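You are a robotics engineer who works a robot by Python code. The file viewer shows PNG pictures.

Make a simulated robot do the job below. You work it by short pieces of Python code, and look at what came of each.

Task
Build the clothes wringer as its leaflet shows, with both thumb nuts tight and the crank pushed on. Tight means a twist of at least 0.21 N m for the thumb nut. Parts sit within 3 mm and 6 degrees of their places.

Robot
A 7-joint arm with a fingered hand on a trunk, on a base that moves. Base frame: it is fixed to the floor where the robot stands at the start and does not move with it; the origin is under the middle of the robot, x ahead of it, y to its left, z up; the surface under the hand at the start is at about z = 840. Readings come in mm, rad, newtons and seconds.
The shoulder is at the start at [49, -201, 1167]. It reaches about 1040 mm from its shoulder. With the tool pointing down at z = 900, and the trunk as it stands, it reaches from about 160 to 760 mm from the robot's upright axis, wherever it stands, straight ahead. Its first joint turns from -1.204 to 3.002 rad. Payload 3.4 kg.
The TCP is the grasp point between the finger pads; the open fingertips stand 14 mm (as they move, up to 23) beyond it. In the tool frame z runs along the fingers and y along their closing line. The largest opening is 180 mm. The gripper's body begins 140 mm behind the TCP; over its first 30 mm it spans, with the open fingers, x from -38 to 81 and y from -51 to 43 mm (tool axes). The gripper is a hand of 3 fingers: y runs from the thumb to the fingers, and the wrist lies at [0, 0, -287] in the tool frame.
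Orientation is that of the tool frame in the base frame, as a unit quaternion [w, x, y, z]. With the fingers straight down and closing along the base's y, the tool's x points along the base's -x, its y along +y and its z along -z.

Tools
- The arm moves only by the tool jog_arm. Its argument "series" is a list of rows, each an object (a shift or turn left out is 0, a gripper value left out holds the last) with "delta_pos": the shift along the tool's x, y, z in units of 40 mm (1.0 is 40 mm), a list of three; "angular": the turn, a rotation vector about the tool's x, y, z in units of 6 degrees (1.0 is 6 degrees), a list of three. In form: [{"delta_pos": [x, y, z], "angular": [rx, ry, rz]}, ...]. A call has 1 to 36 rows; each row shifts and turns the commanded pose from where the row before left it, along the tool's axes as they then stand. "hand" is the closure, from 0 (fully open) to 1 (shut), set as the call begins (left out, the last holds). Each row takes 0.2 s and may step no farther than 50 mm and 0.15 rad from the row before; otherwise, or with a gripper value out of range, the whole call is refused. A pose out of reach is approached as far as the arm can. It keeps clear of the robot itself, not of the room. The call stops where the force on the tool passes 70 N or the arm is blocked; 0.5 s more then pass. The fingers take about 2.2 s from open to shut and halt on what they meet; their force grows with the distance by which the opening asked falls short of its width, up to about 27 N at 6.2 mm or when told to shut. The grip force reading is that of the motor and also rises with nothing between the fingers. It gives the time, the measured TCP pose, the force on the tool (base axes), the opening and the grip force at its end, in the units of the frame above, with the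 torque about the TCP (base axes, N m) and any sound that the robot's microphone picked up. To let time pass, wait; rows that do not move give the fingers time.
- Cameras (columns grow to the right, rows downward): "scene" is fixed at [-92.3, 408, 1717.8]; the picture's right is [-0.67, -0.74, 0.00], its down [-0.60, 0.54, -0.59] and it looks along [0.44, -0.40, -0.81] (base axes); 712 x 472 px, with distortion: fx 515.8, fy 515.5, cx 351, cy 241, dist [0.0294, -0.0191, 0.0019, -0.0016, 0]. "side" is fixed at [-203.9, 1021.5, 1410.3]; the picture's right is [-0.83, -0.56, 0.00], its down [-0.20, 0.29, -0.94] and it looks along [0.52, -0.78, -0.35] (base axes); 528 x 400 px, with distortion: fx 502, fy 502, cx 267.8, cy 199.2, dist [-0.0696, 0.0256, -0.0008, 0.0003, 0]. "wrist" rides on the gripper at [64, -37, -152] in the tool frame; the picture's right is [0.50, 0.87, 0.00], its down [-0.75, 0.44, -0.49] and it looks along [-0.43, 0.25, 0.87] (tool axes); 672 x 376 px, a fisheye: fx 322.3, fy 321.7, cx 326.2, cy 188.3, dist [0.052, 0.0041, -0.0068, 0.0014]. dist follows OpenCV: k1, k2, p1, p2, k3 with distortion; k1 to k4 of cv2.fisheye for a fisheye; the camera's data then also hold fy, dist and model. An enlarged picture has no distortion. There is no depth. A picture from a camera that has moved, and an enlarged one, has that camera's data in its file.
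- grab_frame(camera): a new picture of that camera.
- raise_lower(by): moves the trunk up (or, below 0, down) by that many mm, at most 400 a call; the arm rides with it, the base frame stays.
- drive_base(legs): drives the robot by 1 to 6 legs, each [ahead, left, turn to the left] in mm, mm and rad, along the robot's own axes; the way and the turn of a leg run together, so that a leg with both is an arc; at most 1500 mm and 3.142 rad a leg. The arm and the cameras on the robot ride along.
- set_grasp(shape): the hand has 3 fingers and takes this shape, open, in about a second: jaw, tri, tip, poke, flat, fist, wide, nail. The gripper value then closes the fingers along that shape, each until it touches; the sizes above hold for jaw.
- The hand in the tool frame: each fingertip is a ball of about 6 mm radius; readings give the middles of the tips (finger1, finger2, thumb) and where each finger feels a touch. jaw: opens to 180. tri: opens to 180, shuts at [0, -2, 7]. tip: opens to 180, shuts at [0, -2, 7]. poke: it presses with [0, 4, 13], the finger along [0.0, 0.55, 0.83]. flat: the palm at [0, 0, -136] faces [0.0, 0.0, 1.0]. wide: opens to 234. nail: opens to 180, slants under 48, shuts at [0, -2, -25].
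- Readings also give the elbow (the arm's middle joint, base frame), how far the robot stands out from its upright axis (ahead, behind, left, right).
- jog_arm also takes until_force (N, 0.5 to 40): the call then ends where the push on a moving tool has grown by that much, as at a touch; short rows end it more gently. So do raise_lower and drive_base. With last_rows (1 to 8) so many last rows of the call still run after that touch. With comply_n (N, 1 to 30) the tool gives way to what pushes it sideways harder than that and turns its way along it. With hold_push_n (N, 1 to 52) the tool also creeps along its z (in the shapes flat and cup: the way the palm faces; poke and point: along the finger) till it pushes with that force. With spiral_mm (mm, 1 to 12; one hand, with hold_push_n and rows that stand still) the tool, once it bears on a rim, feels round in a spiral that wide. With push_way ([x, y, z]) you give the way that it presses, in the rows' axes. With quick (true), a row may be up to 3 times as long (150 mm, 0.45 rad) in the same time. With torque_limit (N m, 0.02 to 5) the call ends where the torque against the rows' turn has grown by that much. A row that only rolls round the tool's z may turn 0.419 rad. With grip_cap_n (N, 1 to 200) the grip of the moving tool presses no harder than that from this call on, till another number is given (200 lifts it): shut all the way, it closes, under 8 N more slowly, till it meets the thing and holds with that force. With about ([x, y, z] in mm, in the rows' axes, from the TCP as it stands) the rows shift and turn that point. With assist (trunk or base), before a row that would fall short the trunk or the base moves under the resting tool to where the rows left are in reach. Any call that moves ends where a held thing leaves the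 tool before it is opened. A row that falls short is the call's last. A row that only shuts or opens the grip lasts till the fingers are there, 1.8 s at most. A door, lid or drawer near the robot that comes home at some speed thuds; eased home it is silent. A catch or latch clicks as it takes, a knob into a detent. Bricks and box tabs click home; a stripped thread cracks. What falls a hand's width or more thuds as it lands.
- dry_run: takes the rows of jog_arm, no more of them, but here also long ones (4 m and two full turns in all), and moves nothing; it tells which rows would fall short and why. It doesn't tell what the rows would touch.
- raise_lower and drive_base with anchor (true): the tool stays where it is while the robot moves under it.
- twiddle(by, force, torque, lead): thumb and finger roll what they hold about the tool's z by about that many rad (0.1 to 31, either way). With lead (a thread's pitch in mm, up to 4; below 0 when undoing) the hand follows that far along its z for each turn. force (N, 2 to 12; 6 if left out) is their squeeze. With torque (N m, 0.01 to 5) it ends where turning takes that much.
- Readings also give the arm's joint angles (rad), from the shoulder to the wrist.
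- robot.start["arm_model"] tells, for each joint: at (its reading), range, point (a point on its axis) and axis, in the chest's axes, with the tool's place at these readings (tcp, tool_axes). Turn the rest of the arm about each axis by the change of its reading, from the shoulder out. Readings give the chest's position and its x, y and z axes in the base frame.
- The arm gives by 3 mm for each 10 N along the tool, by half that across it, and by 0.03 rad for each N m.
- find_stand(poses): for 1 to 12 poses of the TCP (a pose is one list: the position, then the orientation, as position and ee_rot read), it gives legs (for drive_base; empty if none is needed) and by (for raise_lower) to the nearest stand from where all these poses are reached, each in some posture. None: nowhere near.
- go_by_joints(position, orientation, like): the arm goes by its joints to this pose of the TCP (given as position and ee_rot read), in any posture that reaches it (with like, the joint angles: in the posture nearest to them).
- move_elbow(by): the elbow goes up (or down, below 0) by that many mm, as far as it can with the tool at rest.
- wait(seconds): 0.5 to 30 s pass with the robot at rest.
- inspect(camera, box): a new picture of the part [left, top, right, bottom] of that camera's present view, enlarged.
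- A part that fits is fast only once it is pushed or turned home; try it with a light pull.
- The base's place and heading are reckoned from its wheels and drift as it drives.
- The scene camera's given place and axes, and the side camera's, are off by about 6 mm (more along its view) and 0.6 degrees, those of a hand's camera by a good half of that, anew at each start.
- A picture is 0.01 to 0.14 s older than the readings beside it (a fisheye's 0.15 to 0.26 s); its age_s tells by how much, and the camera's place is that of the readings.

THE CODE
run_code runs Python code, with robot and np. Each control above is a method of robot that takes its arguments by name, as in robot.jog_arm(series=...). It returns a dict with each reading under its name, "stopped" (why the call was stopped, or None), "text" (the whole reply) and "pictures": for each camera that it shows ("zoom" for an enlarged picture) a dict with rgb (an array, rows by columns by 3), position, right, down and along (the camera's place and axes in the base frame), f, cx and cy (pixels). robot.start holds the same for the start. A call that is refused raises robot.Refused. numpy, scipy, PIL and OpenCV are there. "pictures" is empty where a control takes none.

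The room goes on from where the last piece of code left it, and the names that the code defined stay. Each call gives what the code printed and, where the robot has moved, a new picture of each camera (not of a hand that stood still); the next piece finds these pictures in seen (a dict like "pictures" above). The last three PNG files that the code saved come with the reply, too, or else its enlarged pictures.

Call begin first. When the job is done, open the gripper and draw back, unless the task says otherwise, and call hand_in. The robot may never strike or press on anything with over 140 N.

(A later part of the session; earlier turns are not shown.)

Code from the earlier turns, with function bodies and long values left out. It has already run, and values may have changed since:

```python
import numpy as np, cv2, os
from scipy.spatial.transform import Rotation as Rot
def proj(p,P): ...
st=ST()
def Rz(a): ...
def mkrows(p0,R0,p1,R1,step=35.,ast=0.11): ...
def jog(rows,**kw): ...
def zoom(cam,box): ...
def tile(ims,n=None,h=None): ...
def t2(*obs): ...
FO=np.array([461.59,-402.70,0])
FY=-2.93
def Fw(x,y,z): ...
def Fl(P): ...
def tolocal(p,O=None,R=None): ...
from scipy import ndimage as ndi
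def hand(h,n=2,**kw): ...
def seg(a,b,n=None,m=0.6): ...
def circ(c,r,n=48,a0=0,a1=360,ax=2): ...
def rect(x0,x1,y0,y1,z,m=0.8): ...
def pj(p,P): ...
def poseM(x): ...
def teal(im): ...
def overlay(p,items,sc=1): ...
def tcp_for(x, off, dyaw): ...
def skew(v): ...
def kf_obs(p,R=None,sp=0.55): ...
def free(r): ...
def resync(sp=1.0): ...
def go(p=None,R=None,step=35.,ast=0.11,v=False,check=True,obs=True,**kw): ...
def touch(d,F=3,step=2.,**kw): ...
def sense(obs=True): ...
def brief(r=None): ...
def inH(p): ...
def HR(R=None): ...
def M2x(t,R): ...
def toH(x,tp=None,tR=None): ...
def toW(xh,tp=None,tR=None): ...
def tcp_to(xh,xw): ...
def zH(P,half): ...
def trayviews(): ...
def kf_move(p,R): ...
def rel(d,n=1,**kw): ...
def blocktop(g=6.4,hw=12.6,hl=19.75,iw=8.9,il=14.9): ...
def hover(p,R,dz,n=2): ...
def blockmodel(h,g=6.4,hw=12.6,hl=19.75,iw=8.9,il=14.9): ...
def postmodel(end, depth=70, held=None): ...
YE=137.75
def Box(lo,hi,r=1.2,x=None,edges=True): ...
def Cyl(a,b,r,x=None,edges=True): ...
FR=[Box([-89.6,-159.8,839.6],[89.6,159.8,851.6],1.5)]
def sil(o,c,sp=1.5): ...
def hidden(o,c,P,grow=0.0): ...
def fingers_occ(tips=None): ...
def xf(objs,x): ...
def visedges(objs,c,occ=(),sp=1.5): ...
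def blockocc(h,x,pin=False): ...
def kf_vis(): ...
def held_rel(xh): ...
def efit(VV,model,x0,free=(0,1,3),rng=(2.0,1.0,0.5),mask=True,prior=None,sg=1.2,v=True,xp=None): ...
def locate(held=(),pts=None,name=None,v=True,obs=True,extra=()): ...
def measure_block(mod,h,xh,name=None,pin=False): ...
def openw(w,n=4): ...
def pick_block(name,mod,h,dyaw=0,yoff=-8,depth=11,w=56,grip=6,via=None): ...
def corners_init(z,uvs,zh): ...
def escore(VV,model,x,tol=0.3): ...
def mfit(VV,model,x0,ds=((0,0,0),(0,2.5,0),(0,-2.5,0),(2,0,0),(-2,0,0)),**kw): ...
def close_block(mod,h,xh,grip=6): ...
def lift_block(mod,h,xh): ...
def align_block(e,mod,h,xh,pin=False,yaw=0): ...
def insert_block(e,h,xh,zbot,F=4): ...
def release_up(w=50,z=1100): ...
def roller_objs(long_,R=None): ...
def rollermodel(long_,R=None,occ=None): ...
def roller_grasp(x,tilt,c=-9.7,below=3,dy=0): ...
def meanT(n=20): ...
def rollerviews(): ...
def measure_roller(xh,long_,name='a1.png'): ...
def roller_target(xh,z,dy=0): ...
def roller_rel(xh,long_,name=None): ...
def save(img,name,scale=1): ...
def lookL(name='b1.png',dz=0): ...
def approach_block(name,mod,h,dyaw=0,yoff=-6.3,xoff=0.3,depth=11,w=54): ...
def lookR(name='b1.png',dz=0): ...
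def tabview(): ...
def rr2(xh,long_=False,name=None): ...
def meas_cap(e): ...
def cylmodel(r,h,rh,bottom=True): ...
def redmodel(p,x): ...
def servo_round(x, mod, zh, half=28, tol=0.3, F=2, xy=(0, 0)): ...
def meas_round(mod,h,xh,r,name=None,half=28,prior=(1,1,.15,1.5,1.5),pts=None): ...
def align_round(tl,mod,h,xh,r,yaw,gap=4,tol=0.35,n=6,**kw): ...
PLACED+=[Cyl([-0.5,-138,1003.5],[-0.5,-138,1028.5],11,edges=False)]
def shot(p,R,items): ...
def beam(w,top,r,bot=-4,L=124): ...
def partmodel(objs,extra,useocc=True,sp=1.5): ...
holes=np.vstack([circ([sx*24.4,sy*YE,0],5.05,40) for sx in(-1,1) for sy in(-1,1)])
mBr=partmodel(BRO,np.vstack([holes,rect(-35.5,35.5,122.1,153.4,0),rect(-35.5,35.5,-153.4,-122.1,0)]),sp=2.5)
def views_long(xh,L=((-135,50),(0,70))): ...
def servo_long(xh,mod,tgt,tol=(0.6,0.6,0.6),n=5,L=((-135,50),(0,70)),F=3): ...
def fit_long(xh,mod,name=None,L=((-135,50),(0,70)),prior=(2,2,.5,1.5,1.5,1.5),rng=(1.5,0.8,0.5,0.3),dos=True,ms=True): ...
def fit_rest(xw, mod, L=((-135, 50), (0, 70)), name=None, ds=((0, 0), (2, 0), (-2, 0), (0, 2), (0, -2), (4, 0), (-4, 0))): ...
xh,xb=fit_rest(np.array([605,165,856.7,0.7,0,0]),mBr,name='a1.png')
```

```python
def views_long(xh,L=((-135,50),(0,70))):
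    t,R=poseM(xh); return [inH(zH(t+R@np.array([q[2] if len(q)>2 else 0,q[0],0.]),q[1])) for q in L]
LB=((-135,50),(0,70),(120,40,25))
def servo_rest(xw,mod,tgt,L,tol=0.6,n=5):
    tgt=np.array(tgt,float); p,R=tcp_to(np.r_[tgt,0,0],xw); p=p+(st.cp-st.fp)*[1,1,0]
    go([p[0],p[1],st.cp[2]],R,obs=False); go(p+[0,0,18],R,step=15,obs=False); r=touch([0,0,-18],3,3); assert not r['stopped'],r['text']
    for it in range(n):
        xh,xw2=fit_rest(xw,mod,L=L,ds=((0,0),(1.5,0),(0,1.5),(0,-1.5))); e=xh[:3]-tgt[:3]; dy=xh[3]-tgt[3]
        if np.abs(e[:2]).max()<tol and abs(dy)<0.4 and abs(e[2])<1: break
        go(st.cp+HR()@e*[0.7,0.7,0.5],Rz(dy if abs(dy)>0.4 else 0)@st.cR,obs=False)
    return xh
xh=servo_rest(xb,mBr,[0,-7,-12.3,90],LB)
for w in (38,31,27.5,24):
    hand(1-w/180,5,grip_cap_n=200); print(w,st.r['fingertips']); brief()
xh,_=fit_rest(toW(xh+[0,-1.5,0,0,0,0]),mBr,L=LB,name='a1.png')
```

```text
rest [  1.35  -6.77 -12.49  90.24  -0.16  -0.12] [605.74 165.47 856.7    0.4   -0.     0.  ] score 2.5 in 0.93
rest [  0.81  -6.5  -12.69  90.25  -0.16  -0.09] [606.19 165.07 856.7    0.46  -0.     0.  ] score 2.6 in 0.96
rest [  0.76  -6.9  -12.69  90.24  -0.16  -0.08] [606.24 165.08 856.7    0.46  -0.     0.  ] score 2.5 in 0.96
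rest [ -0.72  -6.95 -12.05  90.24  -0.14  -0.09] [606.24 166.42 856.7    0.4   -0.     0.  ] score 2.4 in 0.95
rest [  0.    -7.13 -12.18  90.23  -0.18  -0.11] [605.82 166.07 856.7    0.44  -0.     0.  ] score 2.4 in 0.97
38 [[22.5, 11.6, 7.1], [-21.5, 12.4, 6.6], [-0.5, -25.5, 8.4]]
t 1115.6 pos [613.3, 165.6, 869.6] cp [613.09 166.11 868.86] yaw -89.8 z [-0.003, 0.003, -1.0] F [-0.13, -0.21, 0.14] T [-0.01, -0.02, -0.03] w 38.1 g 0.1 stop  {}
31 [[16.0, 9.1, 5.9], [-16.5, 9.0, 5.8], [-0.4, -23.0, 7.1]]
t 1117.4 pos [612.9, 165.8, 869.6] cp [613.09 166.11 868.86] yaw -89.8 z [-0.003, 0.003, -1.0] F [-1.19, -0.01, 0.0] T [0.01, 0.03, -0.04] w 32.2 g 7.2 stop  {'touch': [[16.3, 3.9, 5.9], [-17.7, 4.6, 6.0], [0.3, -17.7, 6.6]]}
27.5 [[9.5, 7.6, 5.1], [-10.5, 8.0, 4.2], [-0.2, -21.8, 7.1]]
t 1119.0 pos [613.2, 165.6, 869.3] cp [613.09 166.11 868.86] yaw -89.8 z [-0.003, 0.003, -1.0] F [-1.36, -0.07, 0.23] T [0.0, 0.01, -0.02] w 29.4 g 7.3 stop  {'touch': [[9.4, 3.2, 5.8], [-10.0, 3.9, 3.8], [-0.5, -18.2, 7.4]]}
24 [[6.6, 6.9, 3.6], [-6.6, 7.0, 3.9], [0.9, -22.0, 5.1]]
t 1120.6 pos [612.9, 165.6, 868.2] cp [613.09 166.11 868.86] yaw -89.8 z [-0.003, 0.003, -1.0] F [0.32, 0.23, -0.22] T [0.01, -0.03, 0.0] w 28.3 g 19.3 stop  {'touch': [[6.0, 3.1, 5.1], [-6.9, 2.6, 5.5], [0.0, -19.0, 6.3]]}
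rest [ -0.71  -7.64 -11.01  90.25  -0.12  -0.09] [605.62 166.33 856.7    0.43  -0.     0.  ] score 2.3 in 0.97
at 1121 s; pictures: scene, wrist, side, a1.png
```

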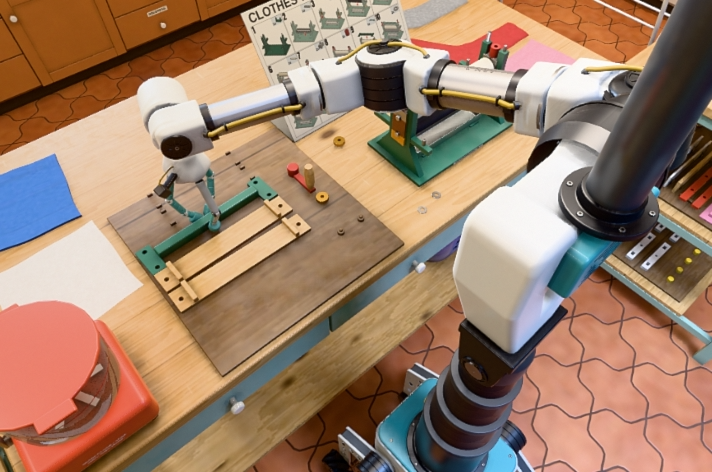

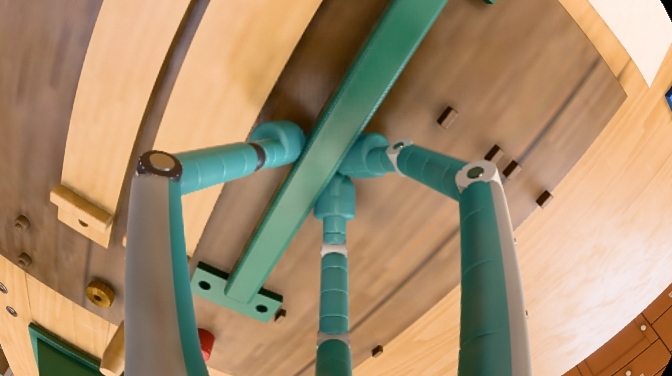

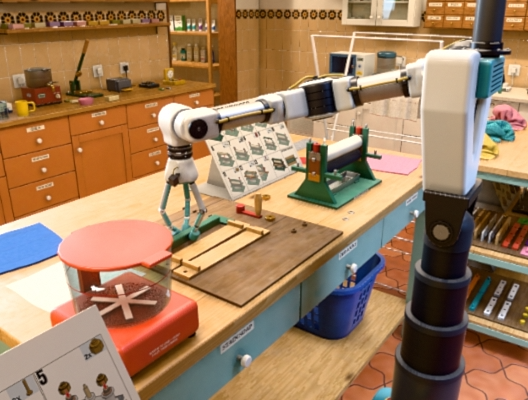

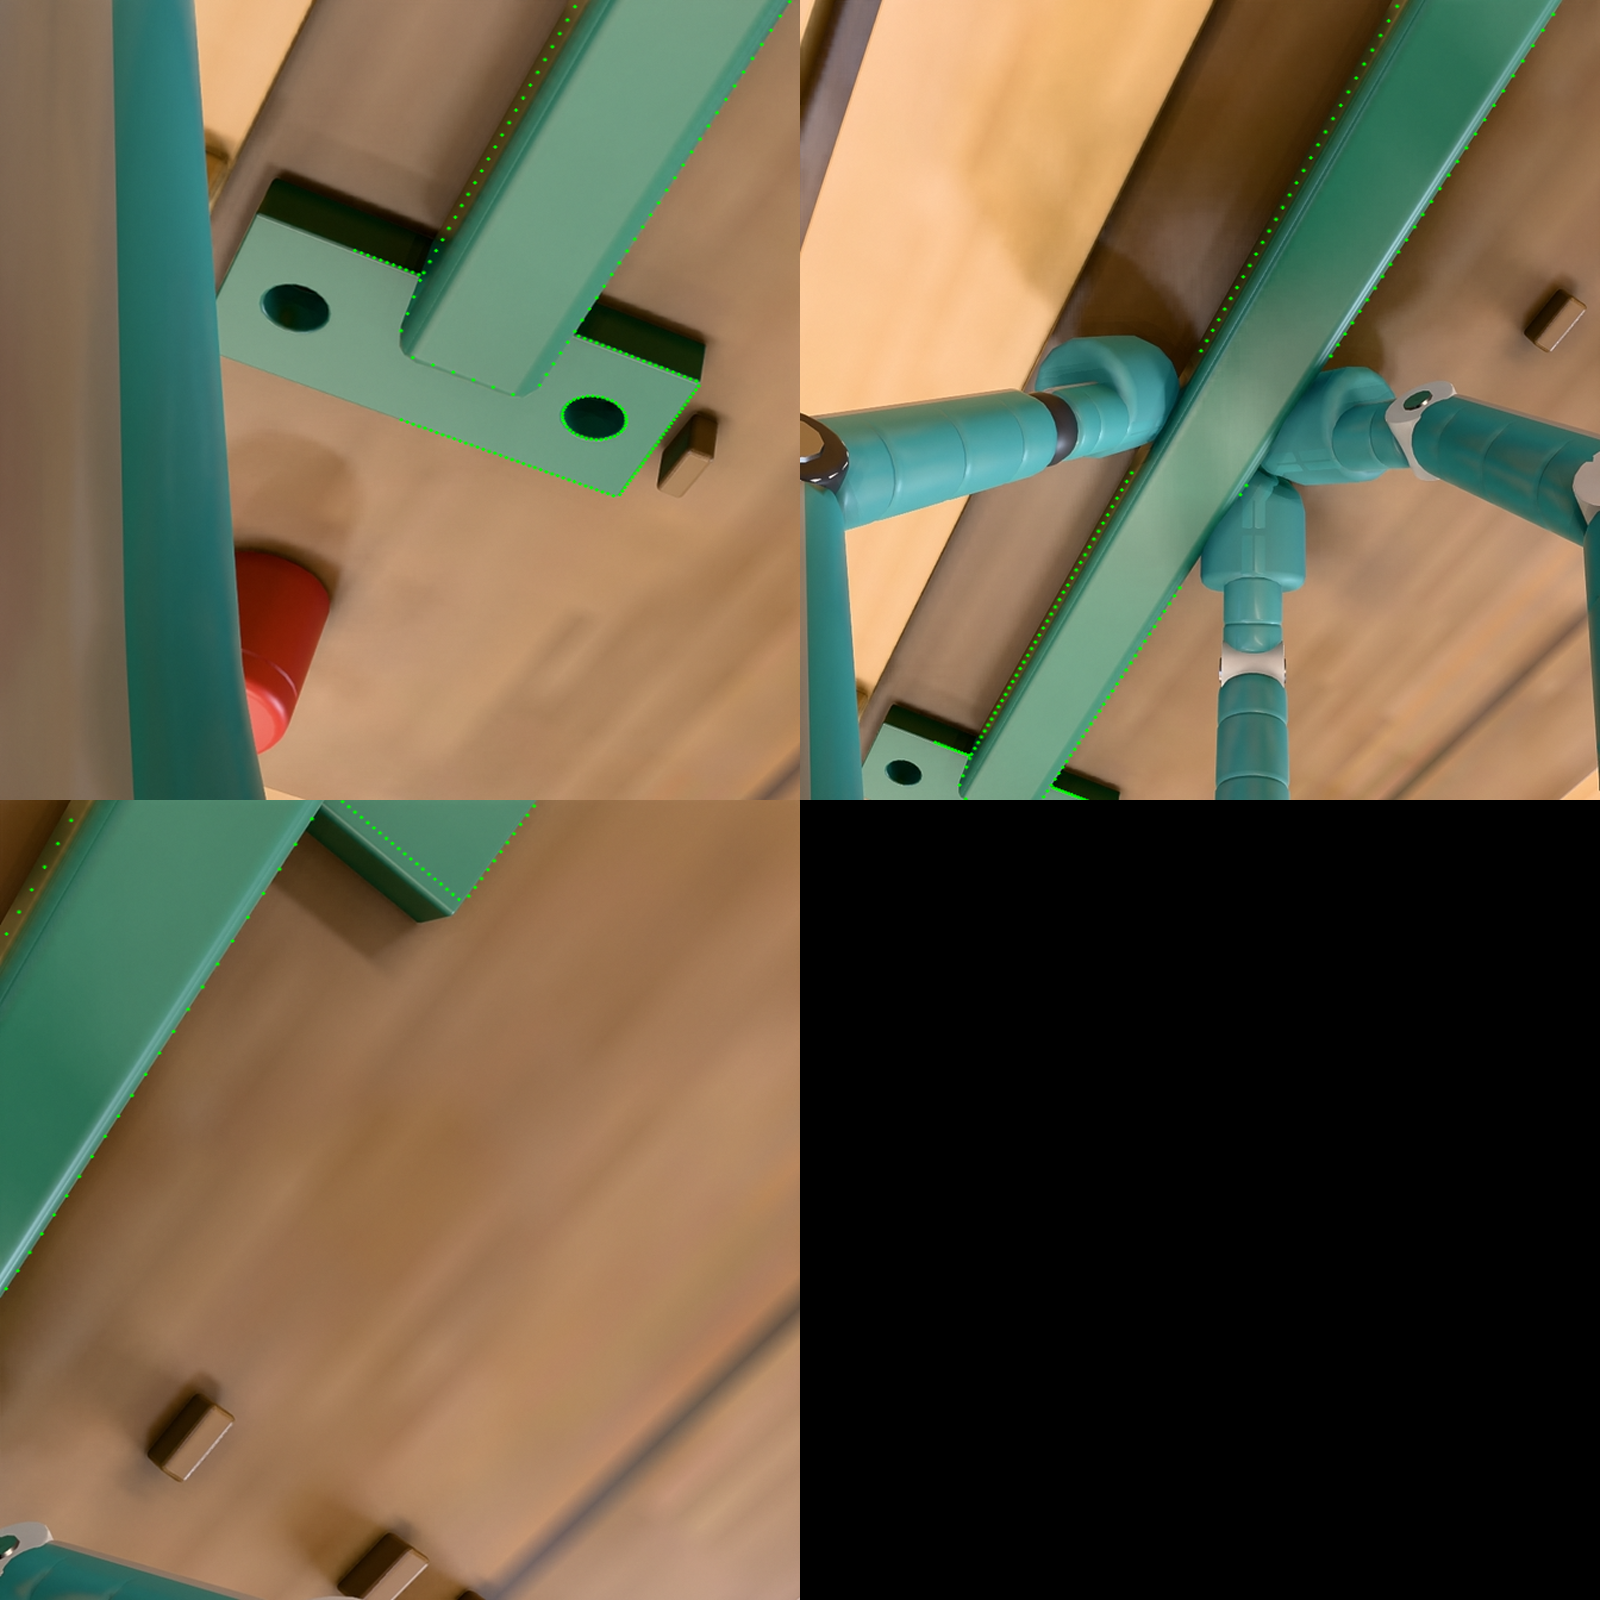

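```python
def fit_long(xh,mod,name=None,L=LB,prior=(2,2,1,1.5,1.5,1.5),rng=(1.5,0.8,0.5,0.3),dos=True,ms=True,free=range(6)):
    if dos: sense(obs=False)
    VV=views_long(xh,L); C=[]
    D=[(0,0,0,0,0)]+([(0,-2,0,0,0),(0,2,0,0,0),(0,0,0,1,0),(0,0,0,-1,0),(1.5,0,-1.3,0,0),(-1.5,0,1.3,0,0),(0,0,0,0,1),(0,0,0,0,-1),(0,0,0,0,2),(0,0,0,0,-2)] if ms else [])
    for d in D:
        x=xh.copy(); x[:5]+=d
        x=efit(VV,mod,x,free=free,rng=rng,mask=False,prior=list(np.array(prior)[list(free)]),v=False,xp=xh); C.append((escore(VV,mod,x),st.q,x))
    b=max(C,key=lambda a:a[0]); xh=b[2]; st.q=b[1]; print('fit',xh,'score %.2f in %.2f'%b[:2]); st.VL=VV
    if name: save(tile([overlay(q,[(mod,xh)]) for q in VV],3,650),name)
    return xh
xh=fit_long(np.array([0.8,-7.6,-12.4,90.25,-0.12,-0.09]),mBr,prior=(2,2,1,1,.1,.1))
hand(1,4,grip_cap_n=24); brief()
go(st.cp+[0,0,14],step=1.5,obs=False); sense(obs=False); brief(); print(st.r['fingertips'])
xh=fit_long(xh,mBr,'a1.png')
```

```text
fit [  2.55  -7.08 -13.66  90.3   -0.14  -0.12] score 2.46 in 0.89
t 1122.6 pos [613.3, 165.5, 868.1] cp [613.12 166.01 868.53] yaw -89.8 z [-0.001, 0.001, -1.0] F [2.26, -0.38, -0.07] T [0.01, -0.08, 0.02] w 28.6 g 23.9 stop  {'touch': [[6.6, 2.5, 5.6], [-6.8, 3.4, 6.9], [-0.5, -19.1, 6.6]]}
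t 1125.5 pos [613.8, 166.5, 882.0] cp [613.12 166.01 882.53] yaw -89.8 z [-0.001, 0.001, -1.0] F [0.19, 0.07, -8.56] T [0.0, -0.07, -0.02] w 28.3 g 23.7 stop  {'touch': [[6.6, 2.7, 5.8], [-6.2, 2.0, 6.6], [-0.3, -19.5, 6.1]]}
[[5.9, 5.9, 4.2], [-6.4, 5.7, 4.1], [-0.4, -22.4, 6.0]]
fit [  2.06  -7.74 -14.46  90.48   0.26  -0.28] score 2.61 in 0.83
at 1126 s; pictures: scene, wrist, side, a1.png
```

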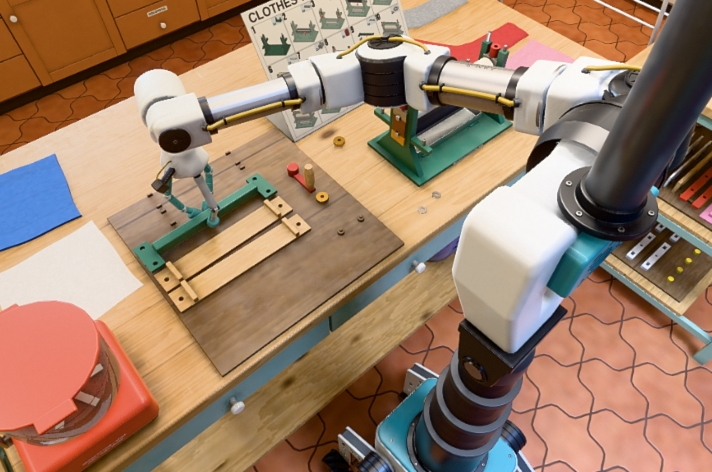

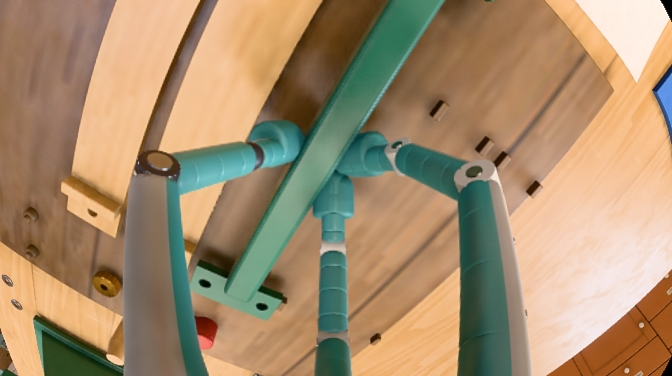

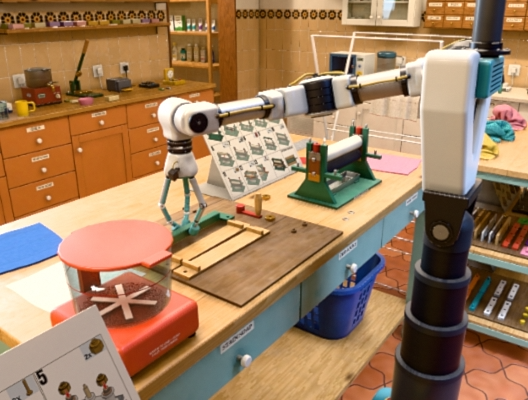

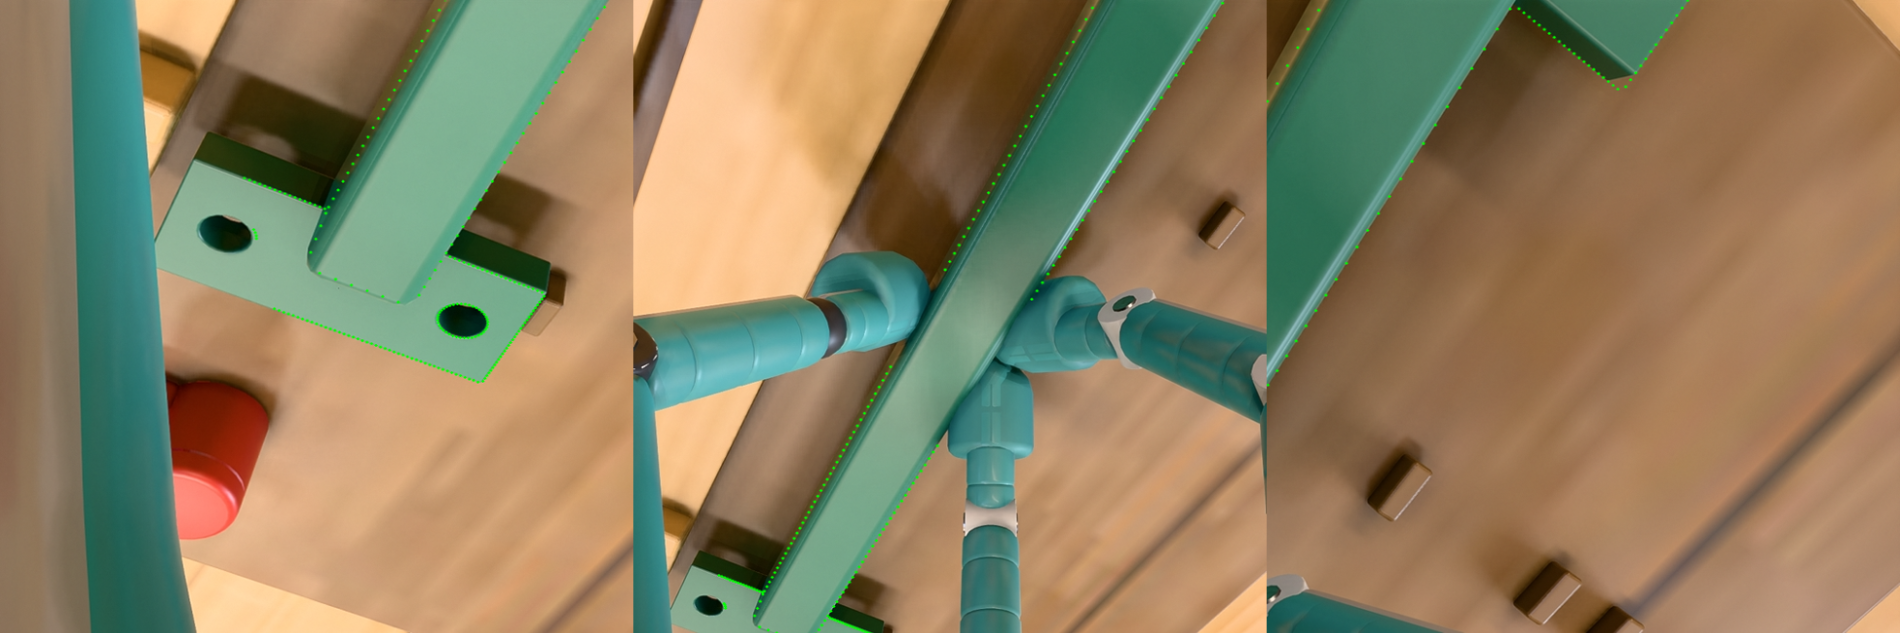

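```python
BX={'scene':{1:[372,80,432,140],-1:[455,25,515,85],0:[360,25,525,190]},'side':{1:[290,132,340,182],-1:[335,118,385,168],0:[285,115,390,220]}}
def frame_edges(p,x):
    t,R=poseM(x); c=R.T@(p['position']-t); return visedges(FR+[dict(o,e=False) for o in PLACED],c)
CAL={}; ims=[]
for cam in('scene','side'):
    VV=[tolocal(zoom(cam,BX[cam][e]),O=np.r_[FO[:2],0]) for e in(1,-1,0)]
    mo=frame_edges(VV[0],np.zeros(6)); mo[:,2]-=1000
    best=[]
    G=[np.minimum(np.sqrt(sum(ndi.gaussian_gradient_magnitude(p['rgb'][...,k].astype(np.float32),3)**2 for k in range(3))),6) for p in VV[:2]]
    for a in np.arange(-24,24.1,1):
        for b in np.arange(-24,24.1,1):
            t=np.array([0,0,1000.])+a*VV[0]['right']+b*VV[0]['down']; s_=0
            for p,g in zip(VV,G):
                u=pj(p,mo[:,:3]+t); s_+=ndi.map_coordinates(g,[u[:,1],u[:,0]],order=1).sum()
            best.append((s_,a,b))
    _,a,b=max(best); x=np.r_[np.array([0,0,1000.])+a*VV[0]['right']+b*VV[0]['down'],0,0,0]
    x=efit(VV,mo,x,free=range(6),rng=(3,2,1.2,0.7),mask=False,prior=[10,10,10,1,1,1]); CAL[cam]=x
    ims+=[overlay(p,[(mo,x)]) for p in VV]
save(tile(ims,3,620),'a1.png'); print(FO)
```

```text
fit [  -3.5    15.13 1013.87    0.5    -0.08   -0.48] n 1438 med 0.26 in 0.48
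fit [  10.37    5.93 1010.72    0.37   -0.03   -0.19] n 1889 med 0.27 in 0.46
[ 461.59 -402.7     0.  ]
at 1126 s; pictures: a1.png
```

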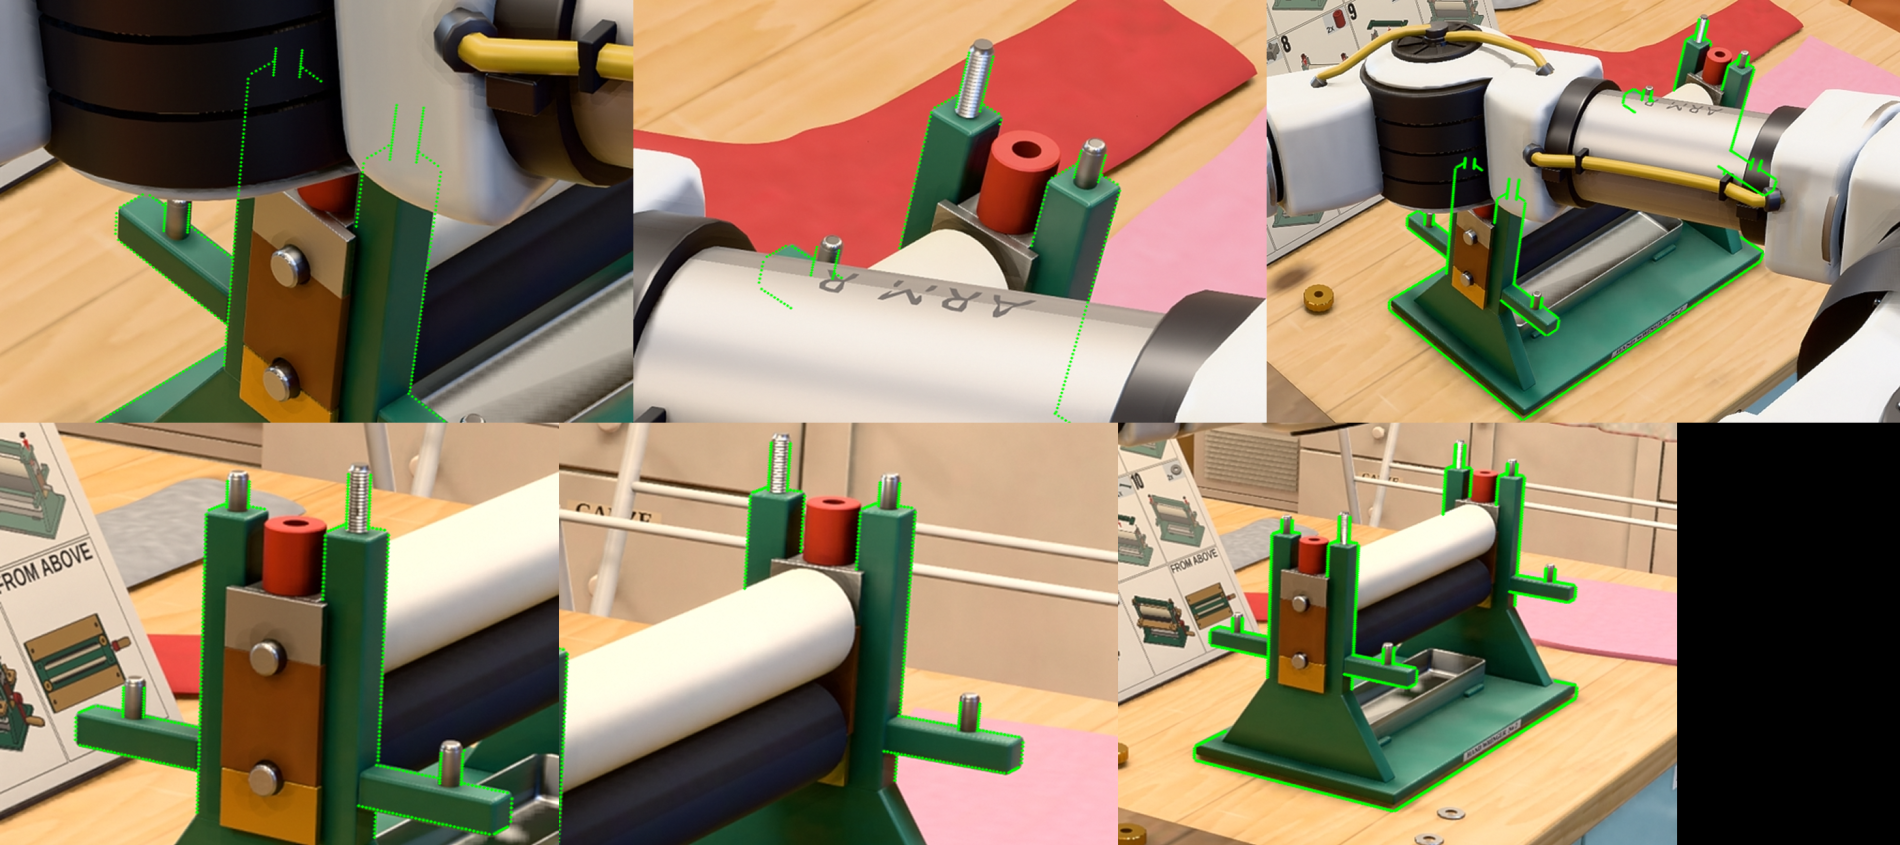

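```python
st.load=np.array([0,0,-8.6])
BRO=[Box([-10.6,-123,-1],[10.6,123,14.5],2.5)]+[Box([-35.6,s*122,-9.1],[35.6,s*153.5,0],0.3) for s in(-1,1)]
def partmodel(objs,extra,useocc=True,sp=1.5,grow=-2.5):
    def m(p,x):
        t,R=poseM(x); c=R.T@(p['position']-t); h=np.zeros(len(extra),bool)
        for o in objs: h|=hidden(o,c,extra[:,:3]+0.8*(c-extra[:,:3])/np.linalg.norm(c-extra[:,:3],axis=1,keepdims=True),0.0)
        L=[extra[~h]]
        if any(o['e'] for o in objs): L.append(visedges(objs,c,sp=sp))
        mo=np.vstack(L); P=mo[:,:3]@R.T+t; h=(P-p['position'])@p['along']<30
        if 'occ' in p:
            for o in p['occ']: h|=hidden(o,p['position'],P,0)
        elif useocc and np.linalg.norm(p['position'])<200:
            for i,o in enumerate(fingers_occ()): h|=hidden(o,p['position'],P,1.0 if i%4<2 else grow)
        return mo[~h]
    return m
mBr=partmodel(BRO,np.vstack([holes,rect(-35.5,35.5,122.1,153.4,0),rect(-35.5,35.5,-153.4,-122.1,0)]),sp=2.0)
def smooth(p,R=None,v=14,**kw):
    # eased move: v = largest step per row
    p=np.array(p,float); R=st.cR if R is None else R; p0,R0=st.cp.copy(),st.cR.copy(); L=np.linalg.norm(p-p0); rv=Rot.from_matrix(R0.T@R).as_rotvec(); A=np.linalg.norm(rv)
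    t=robot.dry_run(series=mkrows(p0,R0,p,R))['text'].split('\n')[0]
    if not t.startswith('every row'): raise RuntimeError(t)
    n=int(min(36,max(4,np.ceil(1.57*max(L/v,A/0.04))))); s_=(1-np.cos(np.pi*np.arange(n+1)/n))/2; rows=[]
    for i in range(n):
        Ra=R0@Rot.from_rotvec(rv*s_[i]).as_matrix(); rows.append({'delta_pos':(Ra.T@(p-p0)*(s_[i+1]-s_[i])/40).tolist(),'angular':(np.degrees(rv)*(s_[i+1]-s_[i])/6).tolist()})
    r=jog(rows,**kw)
    if r['stopped']: resync(); brief(); raise RuntimeError('STOPPED: '+r['stopped'])
    kf_move(p,R)
    if free(r): kf_obs(st.p,st.R)
    return r
smooth([st.cp[0]-10,st.cp[1],1000]); brief(); smooth([500,100,1115]); brief(); xh=fit_long(xh+[-1,0,0,0,0,0],mBr,'a1.png')
```

```text
t 1129.1 pos [604.4, 165.6, 999.4] cp [604.06 165.71 999.57] yaw -89.8 z [-0.001, 0.001, -1.0] F [0.4, -0.4, -8.2] T [-0.01, -0.07, -0.02] w 29.3 g 24.1 stop  {'touch': [[6.3, 1.7, 5.4], [-5.9, 2.3, 6.0], [-0.1, -18.8, 6.6]]}
t 1133.4 pos [498.5, 99.4, 1114.6] cp [ 498.79   99.55 1114.67] yaw -89.8 z [0.001, -0.001, -1.0] F [-0.1, 0.1, -8.5] T [-0.01, -0.07, 0.0] w 29.3 g 24.0 stop  {'touch': [[6.3, 1.9, 6.3], [-5.7, 1.7, 5.9], [-0.2, -19.7, 6.2]]}
fit [  1.27  -7.71 -15.42  89.75   0.54   0.14] score 2.98 in 0.75
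at 1134 s; pictures: scene, wrist, side, a1.png
```

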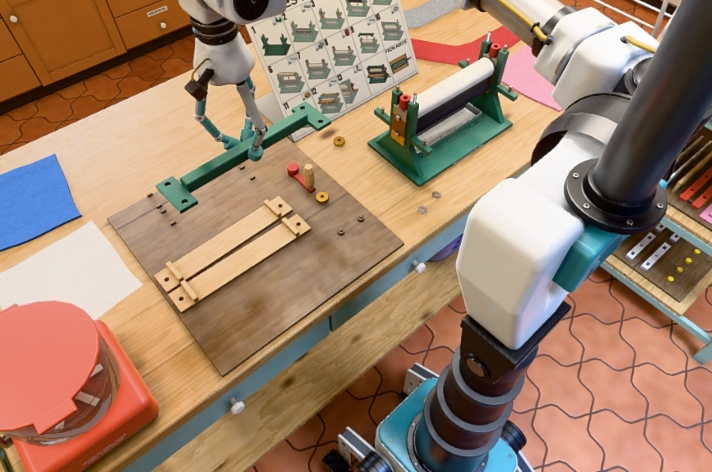

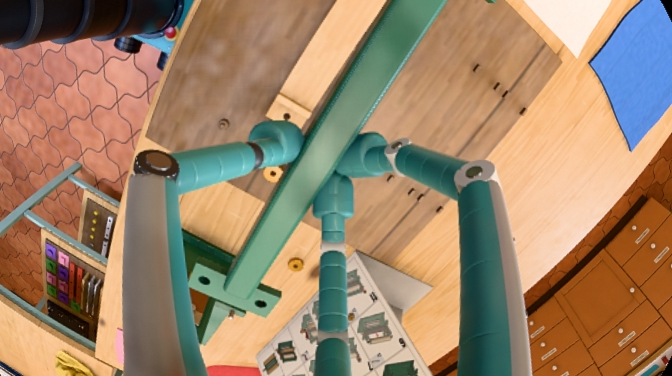

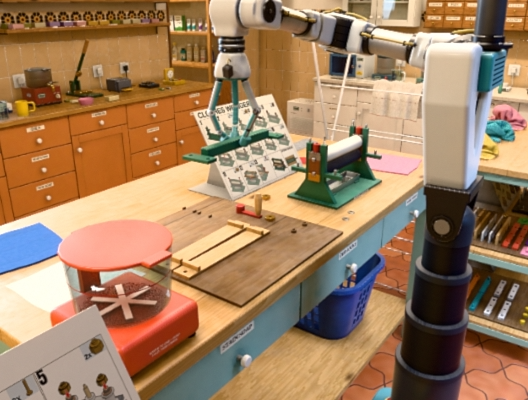

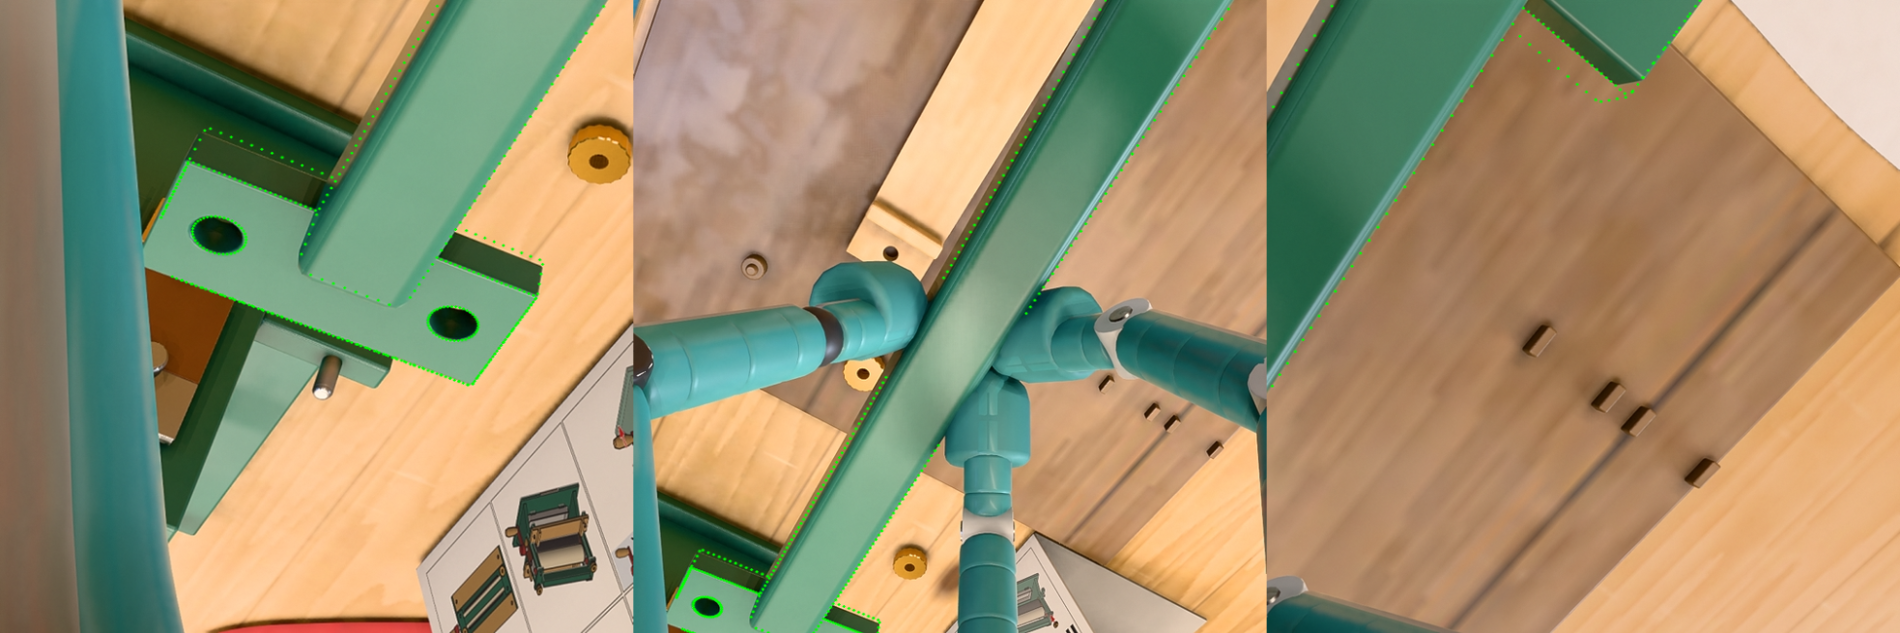

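```python
TB=7.8
BRO=[Box([-10.6,-123,-1],[10.6,123,14.5],2.5)]+[Box([-35.6,s*122,-TB],[35.6,s*153.5,0],0.3) for s in(-1,1)]
mBr=partmodel(BRO,np.vstack([holes,rect(-35.5,35.5,122.1,153.4,0),rect(-35.5,35.5,-153.4,-122.1,0)]),sp=2.0)
cam='scene'; VV=[tolocal(zoom(cam,BX[cam][e]),O=np.r_[FO[:2],0]) for e in(1,-1,0)]
mo=frame_edges(VV[0],np.zeros(6)); mo[:,2]-=1000
CAL[cam]=efit(VV,mo,CAL[cam],free=range(6),rng=(2,1.2,0.7),mask=False,prior=[10,10,10,1,1,1])
ims=[overlay(p,[(mo,CAL[cam])]) for p in VV]
def fixv(cam,box):
    # picture with the camera's pose in frame coordinates
    p=tolocal(zoom(cam,box),O=np.r_[FO[:2],0]); t,R=poseM(CAL[cam]); q=dict(p)
    q['position']=R.T@(p['position']-t)+[0,0,1000]
    for k in('right','down','along'): q[k]=R.T@p[k]
    return q
C=[]
VV=views_long(xh,LB)
for dz in (-15,-14,-13,-12):
  for pit in (-1,-.5,0,.5,1):
    x=np.array([0,-7.7,dz,89.8,pit,0.]); ze=dz-2.4*pit; x[0]=1.27+(-16.7-ze)*1.2
    x=efit(VV,mBr,x,free=range(6),rng=(1.2,0.6,0.3),mask=False,prior=[2,2,1,1.5,1.5,1.5],v=False); C.append((round(float(escore(VV,mBr,x)),2),round(st.q,2),x))
C.sort(key=lambda a:-a[0])
for c in C[:8]: print(c)
xh=C[0][2]
save(tile(ims+[overlay(q,[(mBr,xh)]) for q in VV],3,620),'a1.png')
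```

```text
fit [  -3.59   15.47 1014.01    0.34   -0.2     0.03] n 1789 med 0.26 in 0.49
(3.09, np.float64(0.88), array([ -1.  ,  -8.06, -14.09,  89.69,   0.3 ,   0.17]))
(3.08, np.float64(0.88), array([ -0.88,  -8.1 , -13.98,  89.72,   0.4 ,   0.16]))
(3.08, np.float64(0.88), array([ -0.84,  -8.12, -13.9 ,  89.73,   0.44,   0.16]))
(3.07, np.float64(0.89), array([ -0.75,  -8.13, -13.86,  89.74,   0.49,   0.14]))
(3.07, np.float64(0.89), array([ -0.74,  -8.13, -13.81,  89.74,   0.51,   0.14]))
(3.06, np.float64(0.88), array([ -0.64,  -8.17, -13.72,  89.77,   0.58,   0.13]))
(3.05, np.float64(0.87), array([ -0.55,  -8.19, -13.64,  89.78,   0.65,   0.12]))
(3.04, np.float64(0.8), array([  1.09,  -7.63, -15.67,  89.73,   0.38,   0.11]))
at 1134 s; pictures: a1.png
```

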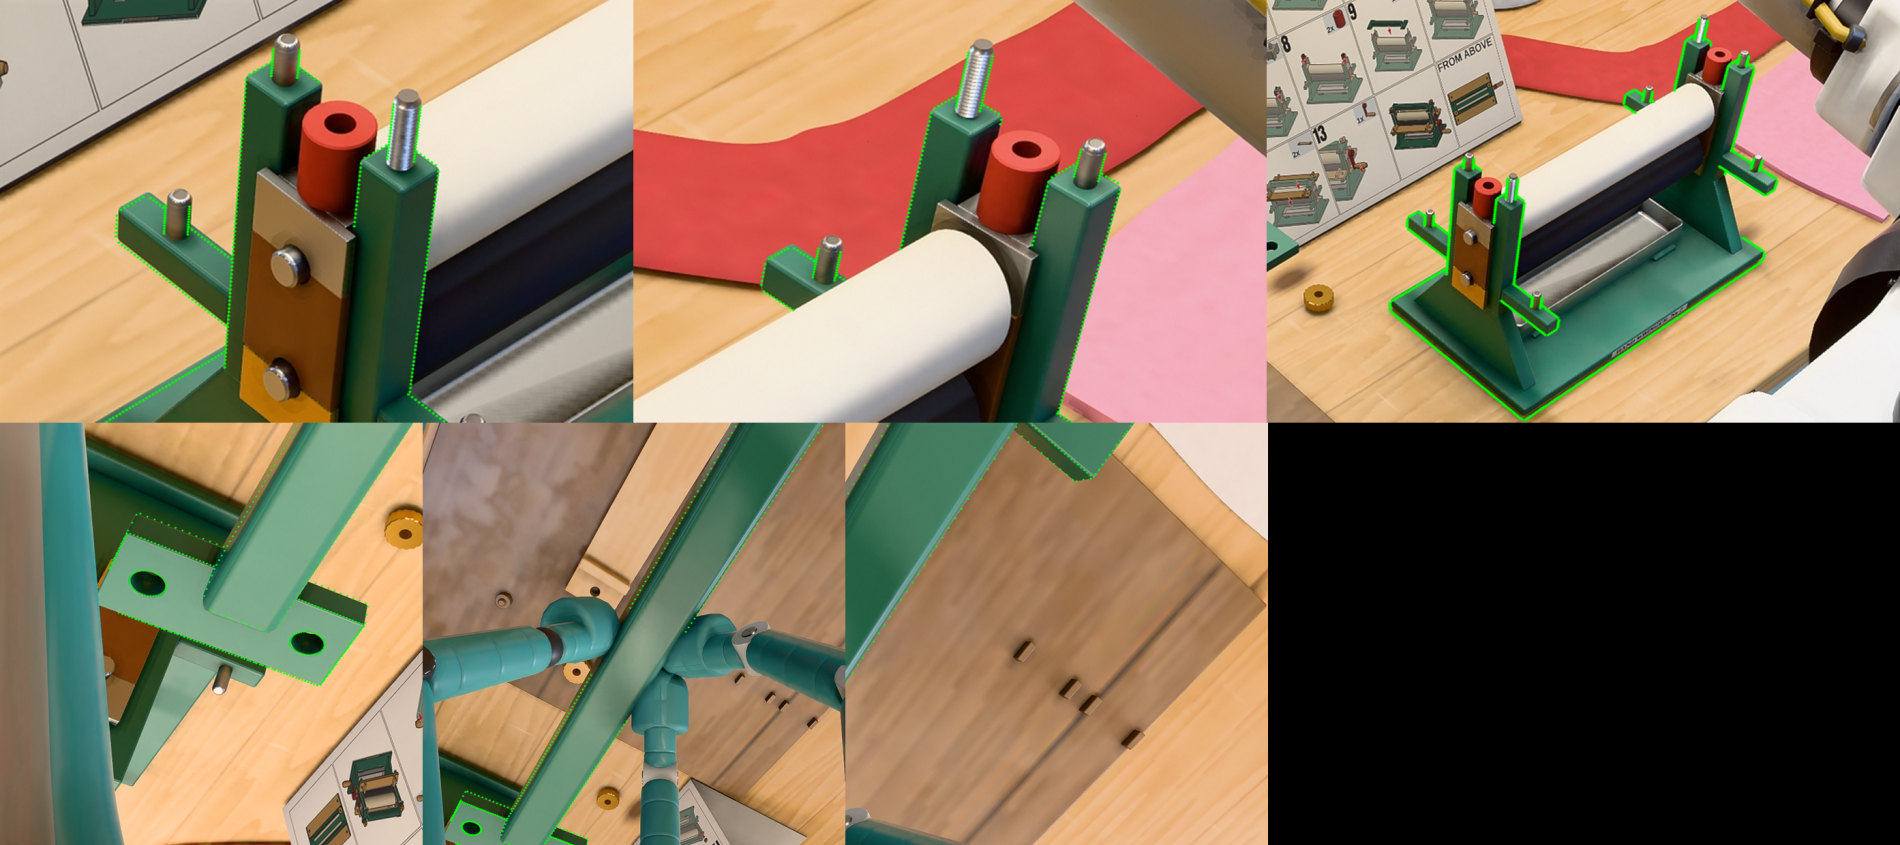

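```python
def cam2F(q):  # wrist picture (in H) -> frame coordinates
    H=HR(st.fR); w=dict(q); w['position']=st.fp+H@q['position']
    for k in('right','down','along'): w[k]=H@q[k]
    w=tolocal(w,O=np.r_[FO[:2],0]); w['occ']=xf(fingers_occ2(),hand_F()); return w
def fingers_occ2(): return [dict(o,r=o['r']+(1 if i%4<2 else -2.5)) for i,o in enumerate(fingers_occ())]
def hand_F(): return M2x(Fl(st.fp),Rz(-FY)@HR(st.fR))
def boxat(cam,Pl,half):
    p=robot.start['pictures'][cam]; t,R=poseM(CAL[cam]); P=Fw(*(t+R@(np.array(Pl,float)-[0,0,1000]))); uv=proj(p,P); h=half*p['f']/((P-p['position'])@p['along'])
    H,W=p['rgb'].shape[:2]; u=np.clip(uv[0],h,W-1-h); v=np.clip(uv[1],h,H-1-h); return [u-h,v-h,u+h,v+h]
def meas_long(xh,mod,objs,name='a1.png',L=LB,ends=(1,-1),half=55,pts=None,cams=('scene','side'),occ=()):
    xh=fit_long(xh,mod,L=L,ms=False,rng=(1.2,0.6,0.3),prior=(.7,1,.5,1,1,1)); VL=st.VL
    locate(xf(objs,xh),pts=pts or [(Fw(0,-YE,1010),55),(Fw(0,-40,920),140),(Fw(0,YE,980),70)])
    x0=held_rel(xh); W=[cam2F(q) for q in VL]; t,R=poseM(x0); FV=[]
    for cam in cams:
        for e in ends:
            q=fixv(cam,boxat(cam,t+R@[0,e*130,-8],half)); q['occ']=xf(fingers_occ2(),hand_F())+list(occ); FV.append(q)
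    xf_=efit(FV,mod,x0,free=range(6),rng=(2,1,0.6),mask=False,prior=[3,3,3,1,1,1])
    x=efit(W+FV,mod,(x0+xf_)/2,free=range(6),rng=(1.5,0.8,0.5),mask=False)
    print('wrist',x0,'\nfixed',xf_,'\njoint',x); st.xl=x; st.xw=x0; st.xfx=xf_
    if name: save(tile([overlay(W[0],[(mod,x)]),overlay(st.VV[0],[st.mo]),overlay(st.VV[1],[st.mo])]+[overlay(q,[(mod,x)]) for q in FV],4,500),name)
    return xh
p,R=tcp_to(xh,np.r_[Fw(0,0,1074),FY,0,0]); print(p)
smooth([480,-150,1115]); smooth([p[0],p[1],1115],R); smooth(p,v=8); brief()
xh=meas_long(xh,mBr,BRO)
```

```text
[ 469.56 -404.   1088.12]
t 1147.9 pos [469.2, -402.2, 1086.8] cp [ 469.34 -402.96 1087.36] yaw -92.4 z [-0.004, -0.007, -1.0] F [0.7, 0.8, -9.4] T [-0.03, -0.03, -0.01] w 29.0 g 23.6 stop  {'touch': [[5.9, 1.5, 5.8], [-5.7, 1.5, 6.0], [-0.1, -19.6, 5.8]]}
fit [ -0.89  -8.09 -13.95  89.96   0.52   0.28] score 3.09 in 0.86
fit [ 0.16  0.3   0.22 -0.06  0.03 -0.01] n 852 med 0.13 in 0.67
fit [  -1.3     1.36 1073.16    0.21    0.56    0.04] n 945 med 0.22 in 0.55
fit [  -1.39    0.32 1073.63    0.65    0.86   -0.05] n 2098 med 0.18 in 0.63
wrist [  -0.64    1.29 1072.82    0.38    0.14    0.55] 
fixed [  -1.3     1.36 1073.16    0.21    0.56    0.04] 
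joint [  -1.39    0.32 1073.63    0.65    0.86   -0.05]
at 1148 s; pictures: scene, wrist, side, a1.png
```

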